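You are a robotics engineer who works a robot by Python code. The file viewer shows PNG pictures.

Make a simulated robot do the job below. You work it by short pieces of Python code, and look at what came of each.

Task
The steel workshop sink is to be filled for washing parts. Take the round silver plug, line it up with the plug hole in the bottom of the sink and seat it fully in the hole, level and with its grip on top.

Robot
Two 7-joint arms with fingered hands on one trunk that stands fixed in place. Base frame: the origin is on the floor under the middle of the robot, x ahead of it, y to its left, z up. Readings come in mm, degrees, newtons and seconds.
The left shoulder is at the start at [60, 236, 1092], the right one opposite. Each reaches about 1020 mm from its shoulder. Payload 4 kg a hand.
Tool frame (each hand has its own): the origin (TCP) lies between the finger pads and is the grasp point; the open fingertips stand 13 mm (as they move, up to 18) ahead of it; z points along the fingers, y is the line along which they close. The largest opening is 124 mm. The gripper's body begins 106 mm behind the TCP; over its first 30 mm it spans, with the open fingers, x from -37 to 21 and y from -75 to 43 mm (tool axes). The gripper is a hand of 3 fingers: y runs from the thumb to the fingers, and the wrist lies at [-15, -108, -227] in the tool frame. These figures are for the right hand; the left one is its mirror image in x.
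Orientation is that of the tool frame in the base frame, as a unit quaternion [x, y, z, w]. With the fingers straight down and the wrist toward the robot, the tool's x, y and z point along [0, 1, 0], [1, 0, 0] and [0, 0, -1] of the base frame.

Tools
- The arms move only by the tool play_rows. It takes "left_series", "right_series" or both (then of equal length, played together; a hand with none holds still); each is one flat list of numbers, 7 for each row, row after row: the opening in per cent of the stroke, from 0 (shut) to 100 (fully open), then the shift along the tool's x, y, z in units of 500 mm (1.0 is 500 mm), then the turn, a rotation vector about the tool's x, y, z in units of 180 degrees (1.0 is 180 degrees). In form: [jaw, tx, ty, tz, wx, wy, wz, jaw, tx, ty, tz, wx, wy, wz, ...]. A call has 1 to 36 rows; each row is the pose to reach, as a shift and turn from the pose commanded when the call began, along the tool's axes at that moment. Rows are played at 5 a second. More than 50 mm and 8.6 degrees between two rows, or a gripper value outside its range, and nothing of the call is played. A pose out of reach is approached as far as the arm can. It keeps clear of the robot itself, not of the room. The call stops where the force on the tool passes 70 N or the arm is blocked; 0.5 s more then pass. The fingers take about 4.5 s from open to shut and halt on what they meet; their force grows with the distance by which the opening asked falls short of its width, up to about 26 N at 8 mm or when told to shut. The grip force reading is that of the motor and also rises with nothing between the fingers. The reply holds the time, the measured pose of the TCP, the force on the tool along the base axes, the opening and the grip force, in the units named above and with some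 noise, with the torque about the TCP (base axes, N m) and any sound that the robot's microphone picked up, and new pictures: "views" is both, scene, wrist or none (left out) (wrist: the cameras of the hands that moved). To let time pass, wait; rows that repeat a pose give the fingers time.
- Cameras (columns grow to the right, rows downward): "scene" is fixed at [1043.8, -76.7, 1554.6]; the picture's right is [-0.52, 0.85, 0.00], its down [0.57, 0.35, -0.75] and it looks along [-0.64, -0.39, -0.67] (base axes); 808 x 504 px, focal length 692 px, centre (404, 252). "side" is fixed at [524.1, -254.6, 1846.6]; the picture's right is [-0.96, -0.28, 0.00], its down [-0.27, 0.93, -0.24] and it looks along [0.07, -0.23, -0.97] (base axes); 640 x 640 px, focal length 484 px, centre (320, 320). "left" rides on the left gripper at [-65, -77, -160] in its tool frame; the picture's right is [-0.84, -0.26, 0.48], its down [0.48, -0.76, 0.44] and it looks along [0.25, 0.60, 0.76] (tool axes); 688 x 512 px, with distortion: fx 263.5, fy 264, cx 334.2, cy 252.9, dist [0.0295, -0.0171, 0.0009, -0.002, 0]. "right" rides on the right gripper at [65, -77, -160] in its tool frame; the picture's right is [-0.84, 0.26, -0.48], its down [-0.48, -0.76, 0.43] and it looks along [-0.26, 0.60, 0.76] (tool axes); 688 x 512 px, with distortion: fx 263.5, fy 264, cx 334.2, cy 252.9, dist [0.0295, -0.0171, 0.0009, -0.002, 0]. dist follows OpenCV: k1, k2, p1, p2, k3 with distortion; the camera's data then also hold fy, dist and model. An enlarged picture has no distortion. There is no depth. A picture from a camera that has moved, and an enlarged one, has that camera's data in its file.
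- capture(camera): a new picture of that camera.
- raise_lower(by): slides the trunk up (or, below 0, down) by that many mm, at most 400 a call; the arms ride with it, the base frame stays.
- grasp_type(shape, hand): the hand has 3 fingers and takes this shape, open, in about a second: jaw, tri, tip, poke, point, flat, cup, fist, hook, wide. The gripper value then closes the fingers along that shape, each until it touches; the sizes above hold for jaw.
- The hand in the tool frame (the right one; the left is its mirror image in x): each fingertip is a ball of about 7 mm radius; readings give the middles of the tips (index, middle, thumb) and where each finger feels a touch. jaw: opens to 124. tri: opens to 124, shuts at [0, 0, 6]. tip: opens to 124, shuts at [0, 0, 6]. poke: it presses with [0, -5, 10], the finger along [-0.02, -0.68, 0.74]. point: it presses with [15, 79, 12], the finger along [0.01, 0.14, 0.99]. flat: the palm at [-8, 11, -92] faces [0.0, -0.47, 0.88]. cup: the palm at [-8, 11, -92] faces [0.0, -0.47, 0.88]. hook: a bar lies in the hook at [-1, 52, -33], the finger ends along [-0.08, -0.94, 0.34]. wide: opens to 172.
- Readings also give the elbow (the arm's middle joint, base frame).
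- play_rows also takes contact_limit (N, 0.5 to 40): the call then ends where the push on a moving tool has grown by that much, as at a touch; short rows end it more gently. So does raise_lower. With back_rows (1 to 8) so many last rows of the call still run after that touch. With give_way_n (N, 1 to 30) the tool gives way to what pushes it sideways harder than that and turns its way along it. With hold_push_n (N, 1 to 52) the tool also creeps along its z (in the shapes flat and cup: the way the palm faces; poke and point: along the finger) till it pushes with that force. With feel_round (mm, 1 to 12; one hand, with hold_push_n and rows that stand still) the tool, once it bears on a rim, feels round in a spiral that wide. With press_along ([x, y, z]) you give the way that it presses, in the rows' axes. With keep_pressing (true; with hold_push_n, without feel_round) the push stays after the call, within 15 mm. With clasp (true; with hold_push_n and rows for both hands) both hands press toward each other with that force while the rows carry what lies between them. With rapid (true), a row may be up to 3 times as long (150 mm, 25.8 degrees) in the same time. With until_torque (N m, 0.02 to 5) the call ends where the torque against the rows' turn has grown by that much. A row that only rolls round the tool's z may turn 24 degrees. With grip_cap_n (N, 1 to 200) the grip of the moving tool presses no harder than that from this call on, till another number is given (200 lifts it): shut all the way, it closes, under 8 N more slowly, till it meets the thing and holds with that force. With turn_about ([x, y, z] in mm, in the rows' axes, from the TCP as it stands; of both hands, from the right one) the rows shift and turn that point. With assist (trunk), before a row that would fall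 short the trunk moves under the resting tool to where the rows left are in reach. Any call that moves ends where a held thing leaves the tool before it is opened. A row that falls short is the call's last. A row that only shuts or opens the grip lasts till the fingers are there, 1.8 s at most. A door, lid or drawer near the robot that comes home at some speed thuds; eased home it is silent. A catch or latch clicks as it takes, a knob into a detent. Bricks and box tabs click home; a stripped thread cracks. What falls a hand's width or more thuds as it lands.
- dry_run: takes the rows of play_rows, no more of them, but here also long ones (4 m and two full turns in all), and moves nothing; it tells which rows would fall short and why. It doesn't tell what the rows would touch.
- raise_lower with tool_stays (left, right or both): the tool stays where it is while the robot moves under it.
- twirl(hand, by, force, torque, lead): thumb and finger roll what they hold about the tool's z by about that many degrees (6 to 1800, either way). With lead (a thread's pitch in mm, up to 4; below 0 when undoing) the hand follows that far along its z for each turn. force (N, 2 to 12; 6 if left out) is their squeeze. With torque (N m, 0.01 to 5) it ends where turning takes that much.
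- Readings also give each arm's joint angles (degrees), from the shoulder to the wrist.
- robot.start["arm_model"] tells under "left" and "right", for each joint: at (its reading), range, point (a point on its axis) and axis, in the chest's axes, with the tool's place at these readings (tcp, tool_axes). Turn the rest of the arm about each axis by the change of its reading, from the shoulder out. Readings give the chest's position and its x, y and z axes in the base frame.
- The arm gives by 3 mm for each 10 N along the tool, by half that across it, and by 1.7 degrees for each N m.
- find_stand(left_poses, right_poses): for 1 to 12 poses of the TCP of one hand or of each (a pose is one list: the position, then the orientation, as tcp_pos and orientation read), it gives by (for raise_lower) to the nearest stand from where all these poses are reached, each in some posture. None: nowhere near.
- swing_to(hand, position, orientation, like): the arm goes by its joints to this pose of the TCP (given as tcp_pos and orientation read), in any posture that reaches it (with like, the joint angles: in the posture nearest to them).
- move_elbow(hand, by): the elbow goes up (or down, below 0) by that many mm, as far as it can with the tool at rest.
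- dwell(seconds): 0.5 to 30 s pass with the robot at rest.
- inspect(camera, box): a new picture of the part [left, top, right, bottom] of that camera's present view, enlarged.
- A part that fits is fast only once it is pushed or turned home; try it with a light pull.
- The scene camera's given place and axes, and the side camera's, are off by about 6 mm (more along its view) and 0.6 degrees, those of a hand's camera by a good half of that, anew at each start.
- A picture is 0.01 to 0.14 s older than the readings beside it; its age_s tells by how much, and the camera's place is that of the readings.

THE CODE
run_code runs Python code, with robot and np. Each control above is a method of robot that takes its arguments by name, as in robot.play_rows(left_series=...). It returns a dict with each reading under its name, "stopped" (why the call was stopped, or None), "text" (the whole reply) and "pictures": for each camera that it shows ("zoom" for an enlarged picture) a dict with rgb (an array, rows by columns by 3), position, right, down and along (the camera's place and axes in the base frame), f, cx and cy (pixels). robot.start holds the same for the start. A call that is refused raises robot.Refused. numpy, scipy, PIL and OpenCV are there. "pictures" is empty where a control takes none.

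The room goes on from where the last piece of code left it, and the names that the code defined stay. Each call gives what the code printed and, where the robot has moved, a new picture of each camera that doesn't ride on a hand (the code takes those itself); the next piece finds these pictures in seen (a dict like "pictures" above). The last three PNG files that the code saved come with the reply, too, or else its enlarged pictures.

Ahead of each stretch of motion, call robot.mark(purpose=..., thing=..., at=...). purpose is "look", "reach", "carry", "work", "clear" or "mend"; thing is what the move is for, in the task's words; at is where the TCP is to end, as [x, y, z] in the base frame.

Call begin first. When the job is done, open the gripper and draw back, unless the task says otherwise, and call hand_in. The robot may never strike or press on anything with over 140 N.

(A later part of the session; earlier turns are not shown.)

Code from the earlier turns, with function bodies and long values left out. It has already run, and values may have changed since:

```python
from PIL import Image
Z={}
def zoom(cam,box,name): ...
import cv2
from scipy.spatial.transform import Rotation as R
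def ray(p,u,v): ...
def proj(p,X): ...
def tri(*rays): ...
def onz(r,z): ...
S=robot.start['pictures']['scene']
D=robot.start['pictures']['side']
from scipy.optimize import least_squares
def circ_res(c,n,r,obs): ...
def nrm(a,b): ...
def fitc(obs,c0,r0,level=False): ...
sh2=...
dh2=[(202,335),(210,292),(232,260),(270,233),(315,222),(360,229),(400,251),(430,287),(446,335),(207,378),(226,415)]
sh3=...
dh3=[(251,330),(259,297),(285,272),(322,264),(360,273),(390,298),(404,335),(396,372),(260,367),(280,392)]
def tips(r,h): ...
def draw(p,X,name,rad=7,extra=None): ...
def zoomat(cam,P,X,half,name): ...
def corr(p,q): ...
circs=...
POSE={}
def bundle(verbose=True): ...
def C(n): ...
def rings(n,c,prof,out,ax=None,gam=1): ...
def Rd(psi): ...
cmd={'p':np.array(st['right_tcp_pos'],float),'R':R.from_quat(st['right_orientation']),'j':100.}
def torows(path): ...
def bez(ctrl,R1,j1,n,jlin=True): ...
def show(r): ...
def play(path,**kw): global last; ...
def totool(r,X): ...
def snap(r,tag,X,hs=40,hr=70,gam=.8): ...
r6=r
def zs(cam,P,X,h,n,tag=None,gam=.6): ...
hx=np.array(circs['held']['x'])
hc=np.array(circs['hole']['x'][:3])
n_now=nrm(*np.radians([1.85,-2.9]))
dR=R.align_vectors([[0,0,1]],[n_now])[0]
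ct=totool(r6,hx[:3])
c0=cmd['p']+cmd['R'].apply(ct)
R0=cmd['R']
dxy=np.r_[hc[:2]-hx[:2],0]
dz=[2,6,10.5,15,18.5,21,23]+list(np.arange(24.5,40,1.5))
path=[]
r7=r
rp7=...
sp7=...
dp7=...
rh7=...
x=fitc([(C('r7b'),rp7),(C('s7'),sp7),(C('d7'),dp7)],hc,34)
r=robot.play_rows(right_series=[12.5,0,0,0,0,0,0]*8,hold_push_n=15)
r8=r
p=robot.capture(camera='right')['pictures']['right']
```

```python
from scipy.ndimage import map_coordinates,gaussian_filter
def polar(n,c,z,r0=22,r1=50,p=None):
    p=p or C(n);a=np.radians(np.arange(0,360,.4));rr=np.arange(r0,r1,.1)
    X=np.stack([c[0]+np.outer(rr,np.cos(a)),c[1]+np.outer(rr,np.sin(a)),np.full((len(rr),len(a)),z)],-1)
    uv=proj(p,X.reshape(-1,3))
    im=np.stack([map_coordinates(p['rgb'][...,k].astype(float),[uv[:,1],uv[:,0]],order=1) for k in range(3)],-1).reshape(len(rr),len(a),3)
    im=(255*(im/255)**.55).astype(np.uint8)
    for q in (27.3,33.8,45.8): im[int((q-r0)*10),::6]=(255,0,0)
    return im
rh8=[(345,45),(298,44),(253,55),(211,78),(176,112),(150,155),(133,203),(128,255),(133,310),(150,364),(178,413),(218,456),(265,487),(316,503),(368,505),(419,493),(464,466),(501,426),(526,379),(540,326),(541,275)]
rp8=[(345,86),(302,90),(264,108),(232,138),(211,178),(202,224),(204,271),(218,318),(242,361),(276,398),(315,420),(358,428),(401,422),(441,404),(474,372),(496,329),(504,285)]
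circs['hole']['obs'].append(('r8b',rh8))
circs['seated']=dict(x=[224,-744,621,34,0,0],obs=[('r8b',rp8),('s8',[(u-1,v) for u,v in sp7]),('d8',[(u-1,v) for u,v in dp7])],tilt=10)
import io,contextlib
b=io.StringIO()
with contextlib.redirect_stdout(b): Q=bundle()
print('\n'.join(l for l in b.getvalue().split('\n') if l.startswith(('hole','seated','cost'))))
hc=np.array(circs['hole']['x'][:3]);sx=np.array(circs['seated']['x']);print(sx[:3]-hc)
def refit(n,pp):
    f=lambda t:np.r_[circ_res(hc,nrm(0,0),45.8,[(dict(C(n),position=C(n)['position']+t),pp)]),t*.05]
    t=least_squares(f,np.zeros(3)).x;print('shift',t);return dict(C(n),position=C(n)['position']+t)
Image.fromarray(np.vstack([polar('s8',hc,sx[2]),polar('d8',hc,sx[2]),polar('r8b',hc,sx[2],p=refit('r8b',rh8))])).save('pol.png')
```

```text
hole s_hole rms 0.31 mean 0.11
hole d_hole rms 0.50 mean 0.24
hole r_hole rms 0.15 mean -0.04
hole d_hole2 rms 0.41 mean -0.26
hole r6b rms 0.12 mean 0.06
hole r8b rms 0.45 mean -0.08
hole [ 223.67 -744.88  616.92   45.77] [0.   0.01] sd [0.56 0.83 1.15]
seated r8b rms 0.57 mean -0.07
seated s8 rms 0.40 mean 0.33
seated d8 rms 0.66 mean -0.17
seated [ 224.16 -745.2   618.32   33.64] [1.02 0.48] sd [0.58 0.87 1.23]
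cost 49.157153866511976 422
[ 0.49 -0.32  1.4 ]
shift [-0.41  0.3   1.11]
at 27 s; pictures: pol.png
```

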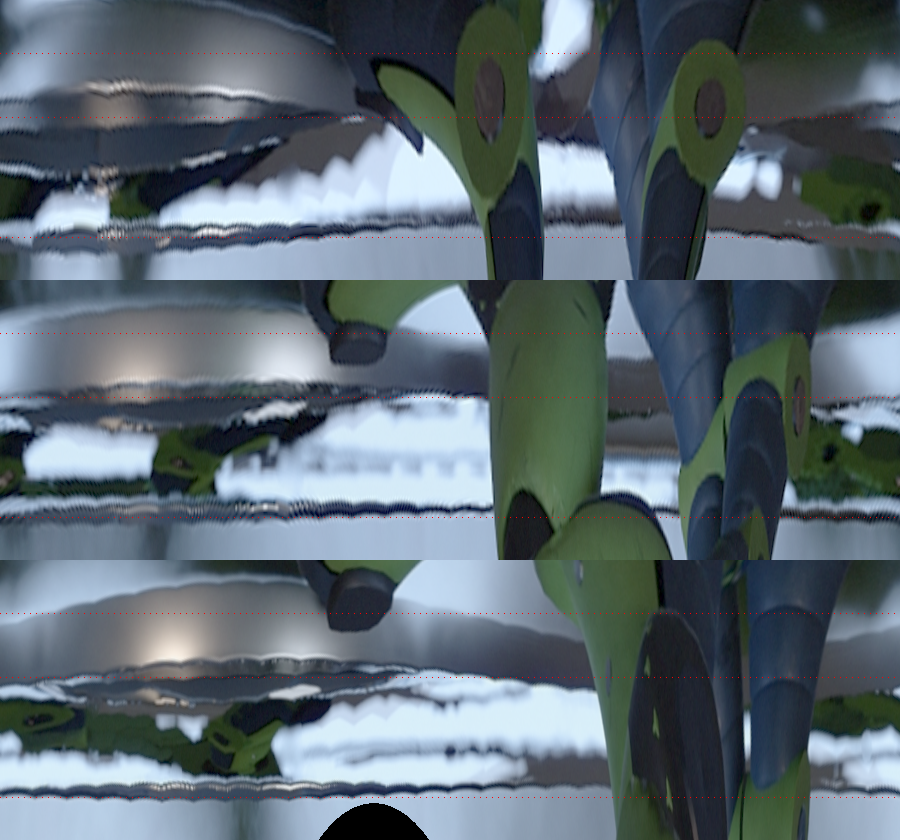

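```python
pr=refit('r8b',rh8)
def pol3(z,r0,r1,name,names=('s8','d8','r8b'),pr=pr):
    ims=[]
    for n in names:
        im=polar(n,hc,z,p=pr if n[0]=='r' else None)[int((r0-22)*10):int((r1-22)*10)]
        ims+= [cv2.resize(im,None,fx=1,fy=2,interpolation=cv2.INTER_NEAREST),np.full((6,900,3),255,np.uint8)]
    Image.fromarray(np.vstack(ims)).save(name)
pol3(hc[2]+4.2,28,40,'pol.png')
pol3(hc[2]+7.2,22,33,'pol2.png')
```

```text
shift [-0.41  0.3   1.11]
at 27 s; pictures: pol.png, pol2.png
```

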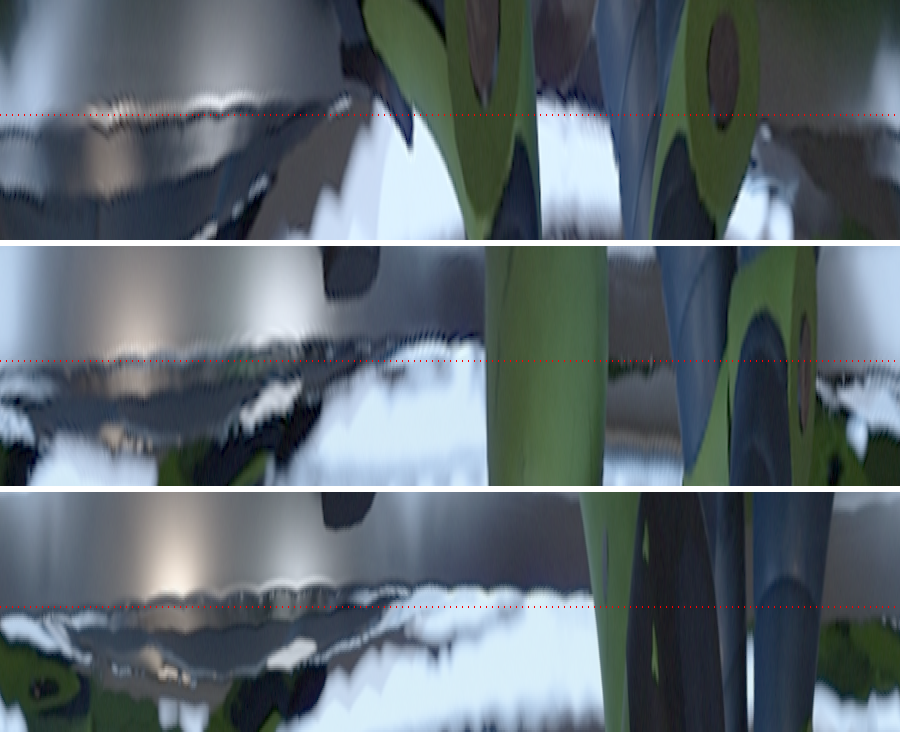

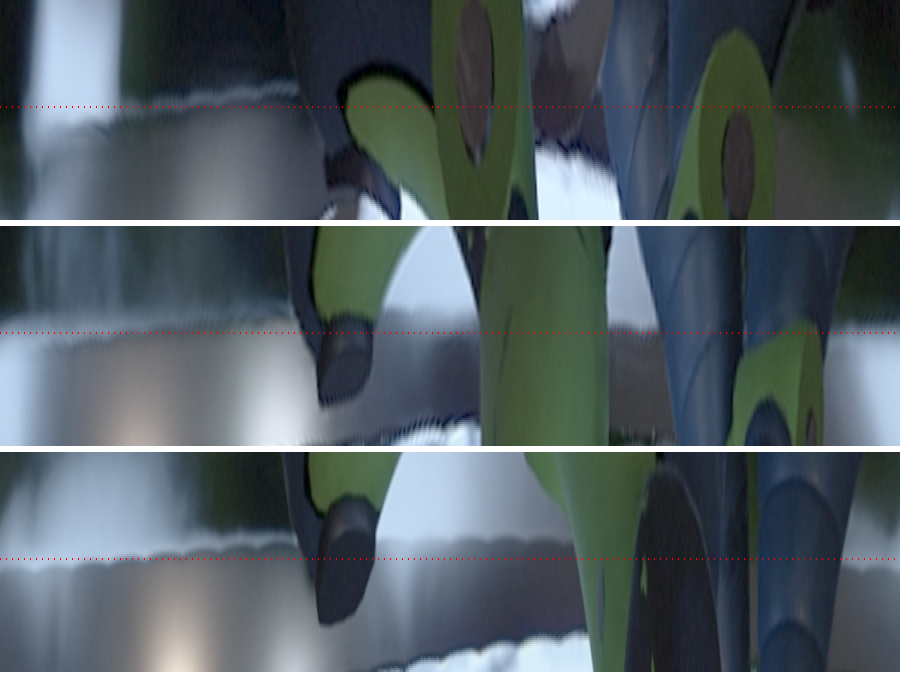

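```python
robot.mark(purpose='work',thing='round silver plug',at=[220,-741,635])
Rm=R.from_quat(r8['right_orientation'])
t=Rm.inv().apply([-1.2,-0.3,0])/500
rows=[]
for i in range(8): rows+=[12.5]+[float(a) for a in t*min(1,(i+1)/4)]+[0,0,0]
r=robot.play_rows(right_series=rows,hold_push_n=28);show(r);r9=r
zs('scene',S,hc+[0,0,10],25,'s9')
zs('side',D,hc+[0,0,5],24,'d9')
zs('right',Z['r7'],hc+[0,0,3],68,'r9b','9')
print([(Z[n]['cx'],Z[n]['cy']) for n in ['s8','s9','d8','d9']])
```

```text
time: 28.7
right_tcp_pos: [220.6, -740.3, 636.1]
right_orientation: [0.94, 0.342, -0.005, -0.005]
right_wrist_force: [0.1, 3.9, 27.4]
right_mean force: [-0.14, 3.63, 27.0]
right_wrist_torque: [0.09, 0.03, 0.03]
right_opening: 21.7
right_grasp_force: 4.2
right_shape: jaw
right_fingertips: [[8.8, 17.8, 4.1], [-8.8, 18.4, 5.1], [-1.1, -18.0, 7.5]]
right_touch: [[9.6, 16.7, 9.7], [-8.0, 14.1, 4.6], [-0.1, -12.3, 4.0]]
right_joint angles: [116.2, 56.6, 46.4, 111.6, 13.7, -25.5, -72.1]
right_elbow: [-66.0, -606.8, 1169.5]
right joints allow a turn about the tool's z of: [320.0, -200.0]
trunk travel left (down, up): [-454.0, 136.0]
chest position: [-0.0, 0.9, 1093.0]
chest axes: [[1.0, 0.0, -0.0002], [0.0, 1.0, 0.0001], [0.0002, -0.0001, 1.0]]
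[(1109.6, 282.2), (1109.6, 282.2), (-1826.7, 746.7), (-1813.3, 746.7)]
at 29 s; pictures: scene, side, s9.png, d9.png, r9b.png
```

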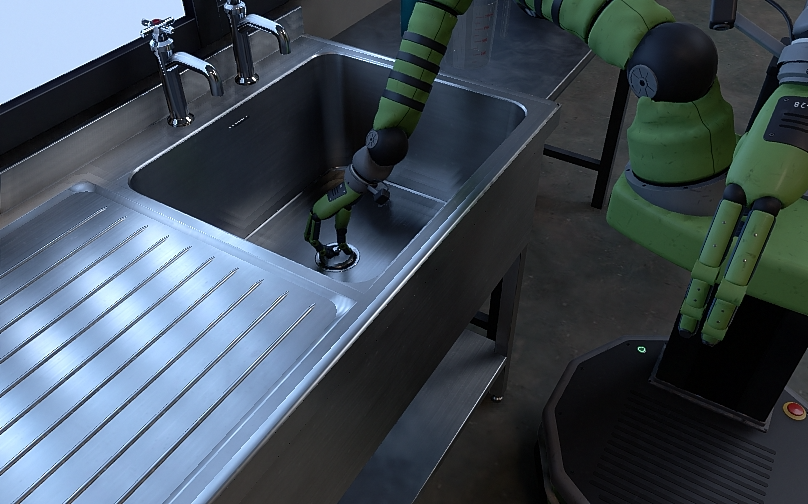

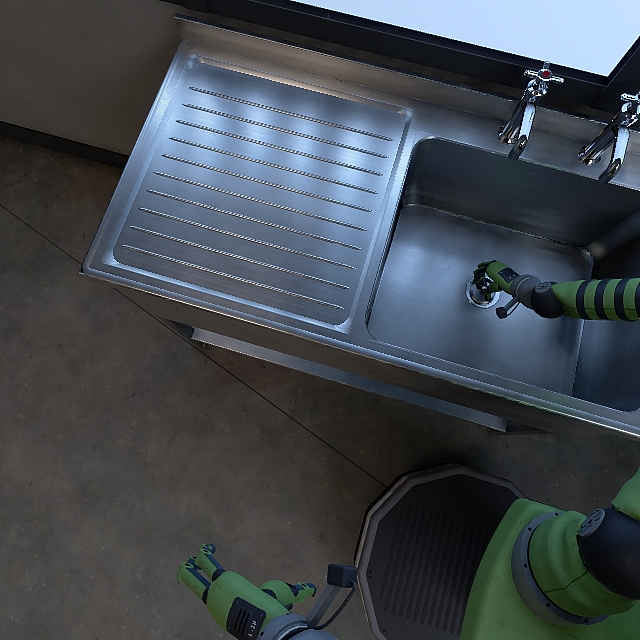

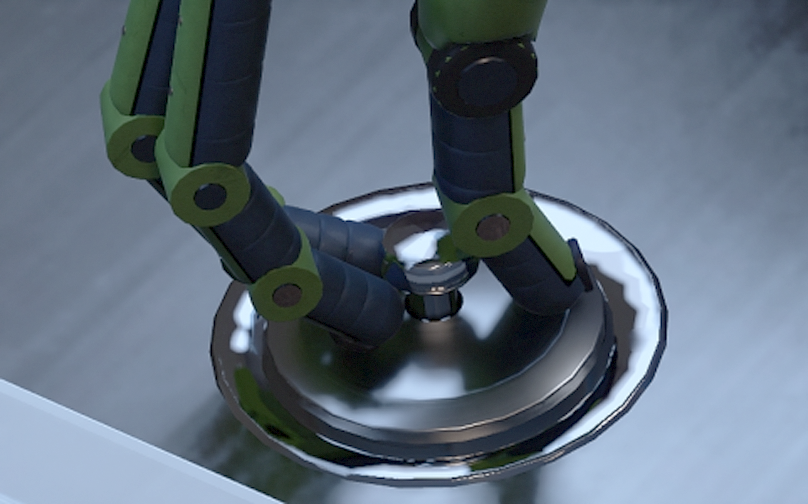

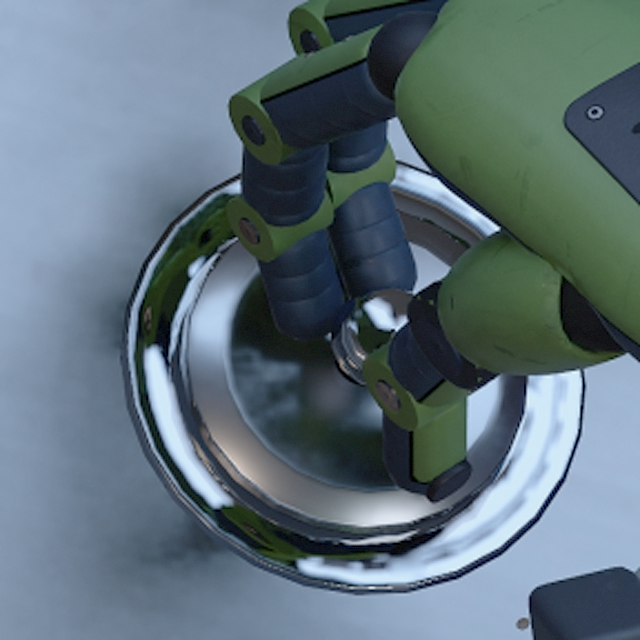

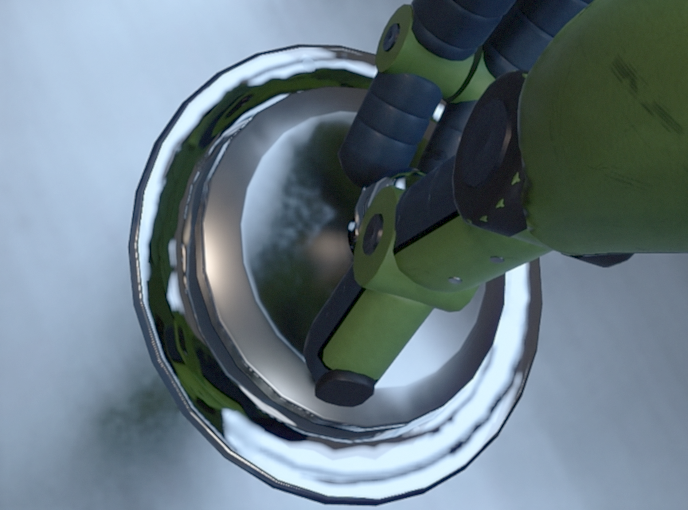

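```python
robot.mark(purpose='clear',thing='round silver plug',at=[219.5,-741.3,638])
Rm=R.from_quat(r9['right_orientation'])
t=Rm.inv().apply([0.6,0.4,8.5])/500
rows=[]
for s in (.35,.75,1): rows+=[12.5]+[float(a) for a in t*s]+[0,0,0]
r=robot.play_rows(right_series=rows);show(r);r10=r
zs('scene',S,hc+[0,0,10],25,'s10')
zs('right',Z['r7'],hc+[0,0,3],68,'r10b','10')
```

```text
time: 29.6
right_tcp_pos: [220.1, -739.9, 636.8]
right_orientation: [0.94, 0.342, -0.005, -0.006]
right_wrist_force: [-0.1, 1.9, 9.3]
right_wrist_torque: [0.05, 0.03, 0.02]
right_opening: 20.9
right_grasp_force: 3.6
right_shape: jaw
right_fingertips: [[7.5, 18.7, 5.2], [-8.8, 18.4, 5.1], [0.3, -17.6, 7.9]]
right_touch: [[7.1, 15.9, 6.9], [-6.4, 14.1, 2.4], [-0.9, -11.8, 3.3]]
right_joint angles: [116.2, 56.1, 46.3, 112.0, 13.8, -25.5, -71.8]
right_elbow: [-67.3, -604.8, 1166.4]
right joints allow a turn about the tool's z of: [320.0, -200.0]
trunk travel left (down, up): [-454.0, 136.0]
chest position: [0.4, -1.6, 1093.5]
chest axes: [[1.0, 0.0, -0.0005], [0.0, 1.0, 0.0012], [0.0005, -0.0012, 1.0]]
at 30 s; pictures: scene, side, s10.png, r10b.png
```

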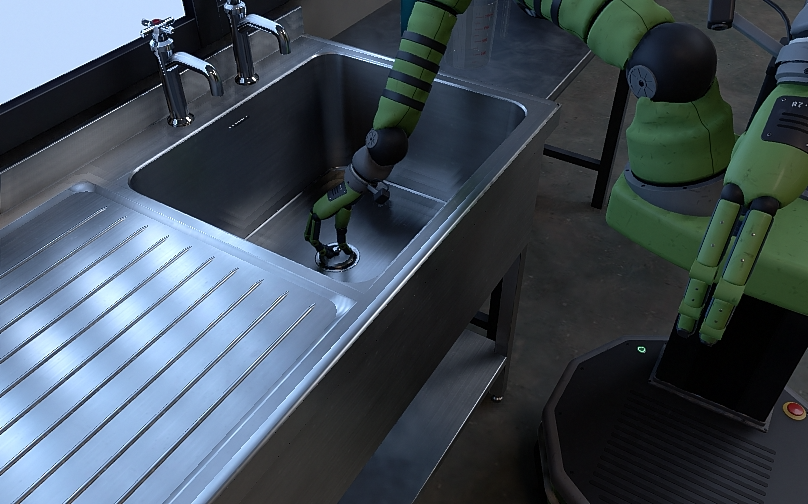

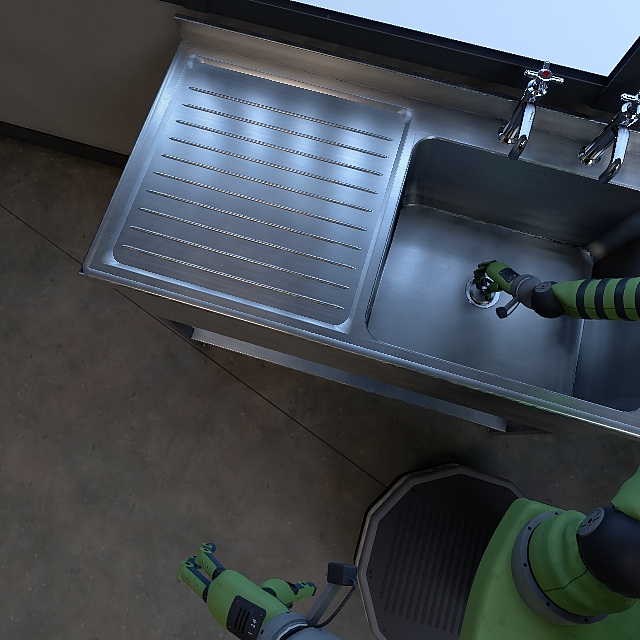

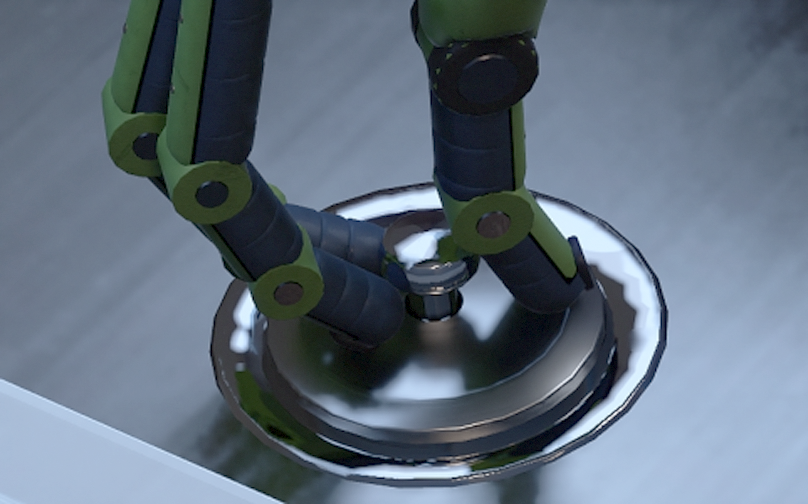

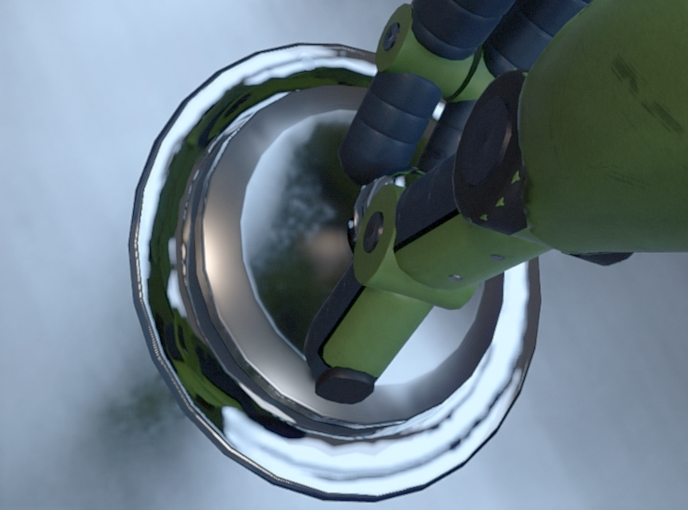

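```python
cmd['R']=R.from_quat(r10['right_orientation']);cmd['p']=np.array([219.6,-741.0,632.8]);cmd['j']=12.5
p0=cmd['p'].copy();Rr=cmd['R']
p1=p0+[0,0,5.3]
path=[(p0+[0,0,3],Rr,12.5),(p1,Rr,12.5),(p1,Rr,30)]
cmd['p']=p1;cmd['j']=30
up=bez([p1+[0,0,220],(275,-670,1010)],Rr,100,18)
cmd['p']=p0;cmd['j']=12.5
path+=up
d=robot.dry_run(right_series=torows(path))['text'];print(d);assert d.startswith('every')
robot.mark(purpose='clear',thing='round silver plug',at=[275,-670,1010])
r=play(path);r11=r
p=robot.capture(camera='right')['pictures']['right'];Z['r11']=p;POSE['r11']='11'
zs('scene',S,hc+[0,0,10],25,'s11')
zs('side',D,hc+[0,0,5],24,'d11')
zs('right',p,hc+[0,0,3],32,'r11b','11')
```

```text
every row is in reach
right fingertips at the last pose, as now bent (base frame): [[293.0, -677.0, 1005.0], [280.0, -688.0, 1005.0], [264.0, -656.0, 1003.0]]
time: 36.0
right_tcp_pos: [275.5, -670.5, 1009.5]
right_orientation: [0.939, 0.343, -0.007, -0.006]
right_wrist_force: [-0.6, 0.0, 0.5]
right_wrist_torque: [-0.01, -0.02, 0.01]
right_opening: 123.3
right_grasp_force: 0.1
right_shape: jaw
right_fingertips: [[7.4, 67.6, 5.0], [-9.0, 68.7, 5.4], [0.5, -69.5, 2.0]]
right_joint angles: [115.8, -14.3, 43.8, 126.9, -122.4, -17.2, 108.5]
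right_elbow: [116.5, -321.9, 1475.6]
right joints allow a turn about the tool's z of: [20.0, -320.0]
trunk travel left (down, up): [-454.0, 136.0]
chest position: [0.8, -1.5, 1089.3]
chest axes: [[1.0, 0.0, -0.0011], [0.0, 1.0, 0.0012], [0.0011, -0.0012, 1.0]]
at 36 s; pictures: scene, side, s11.png, d11.png, r11b.png
```

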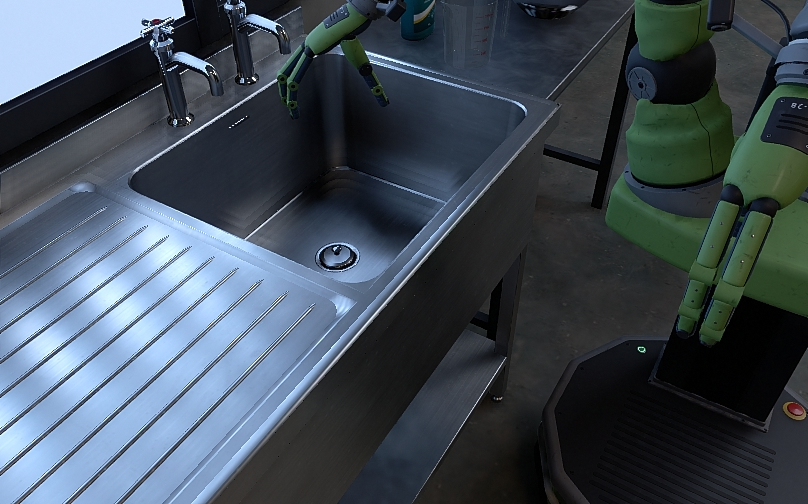

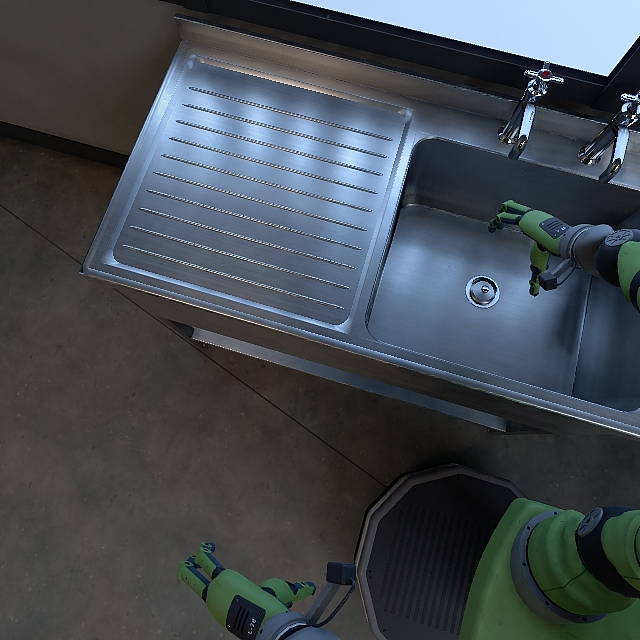

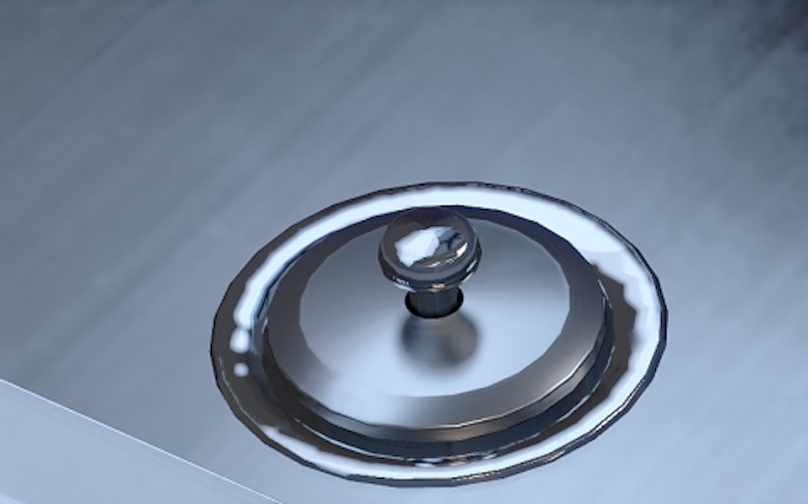

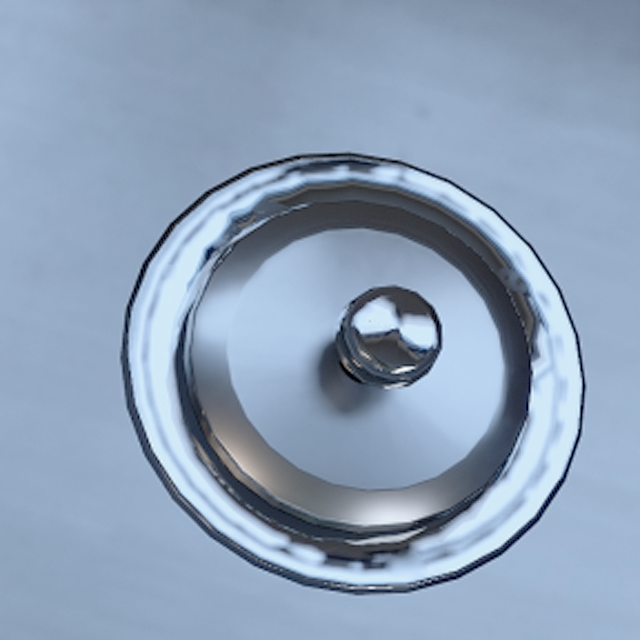

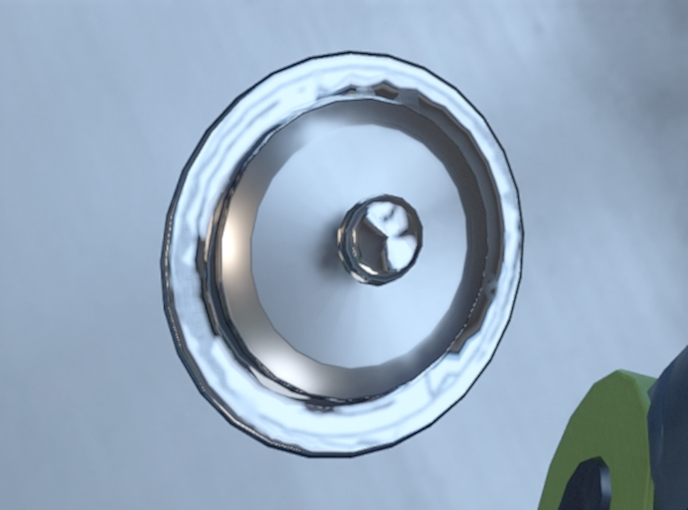

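```python
rh11=[(350,51),(312,56),(273,73),(237,98),(206,133),(181,176),(166,222),(161,270),(166,318),(181,362),(205,401),(236,431),(272,451),(312,458),(353,457),(395,444),(435,419),(470,382),(498,338),(516,290),(524,240),(519,190),(505,148),(484,113),(456,85),(423,65),(388,54)]
pr=refit('r11b',rh11)
si11=[(299,315),(305,284),(326,258),(357,238),(480,219),(520,231),(550,253),(568,281),(568,314),(554,345),(526,372),(487,391),(443,398),(357,386),(325,367),(304,343)]
di11=[(228,336),(232,301),(247,272),(272,248),(303,233),(340,227),(378,228),(415,240),(449,262),(477,292),(496,328),(503,366),(499,403),(484,436),(459,463),(427,482),(390,491),(352,488),(314,474),(280,451),(252,419),(234,379)]
ri11=[(376,123),(406,133),(433,152),(454,180),(466,215),(468,253),(459,290),(441,323),(414,349),(383,364),(350,368),(318,360),(290,341),(268,314),(254,281),(251,244),(257,207),(273,174)]
x=fitc([(C('s11'),si11),(C('d11'),di11),(pr,ri11)],hc+[0,0,7],27.4);print('offset',x[:3]-hc)
k,e=tri(ray(C('s11'),428,235),ray(C('d11'),396,324),ray(pr,388,236));print('knob top',k-hc,e,'lean deg',np.degrees(np.linalg.norm((k-x[:3])[:2])/(k[2]-x[2])))
a=robot.start['pictures']['scene']['rgb'];b=robot.capture(camera='scene')['pictures']['scene']['rgb']
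Image.fromarray(np.vstack([a[:140,100:660],b[:140,100:660]])).resize((1120,560)).save('cmp.png')
```

```text
shift [-1.88  2.02  2.58]
c [ 223.38 -746.17  622.71] r 27.38 tilt [ 0.21 -0.42] rms 0.42
offset [-0.29 -1.29  5.79]
knob top [-0.14 -1.36 25.06] [0.5481753443428818, 0.7975807684460007, 0.250229673309255] lean deg 0.499148321929621
at 36 s; pictures: cmp.png
```

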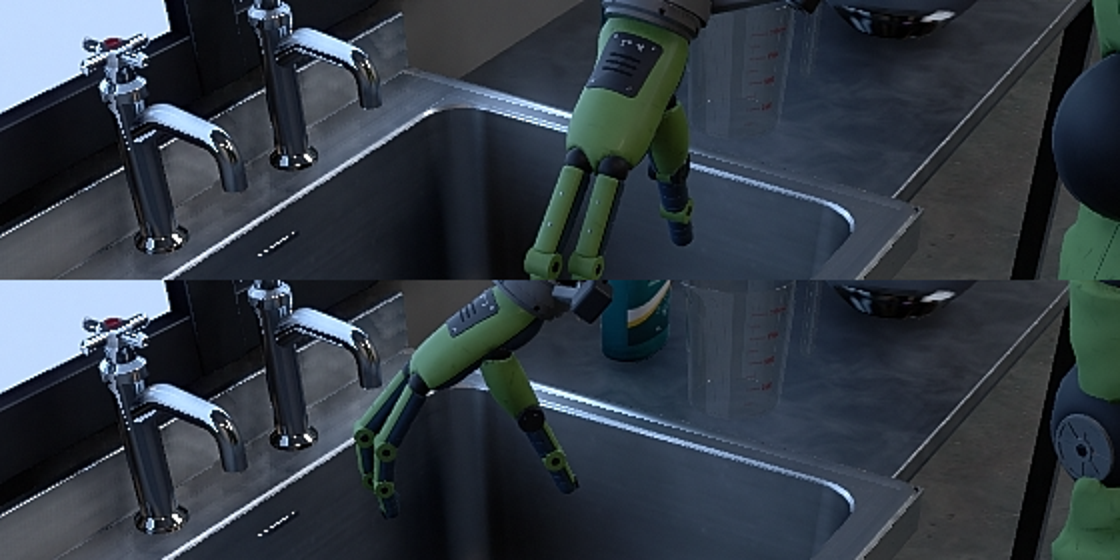

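Request:
hand_in()

```text
Handed in.
```

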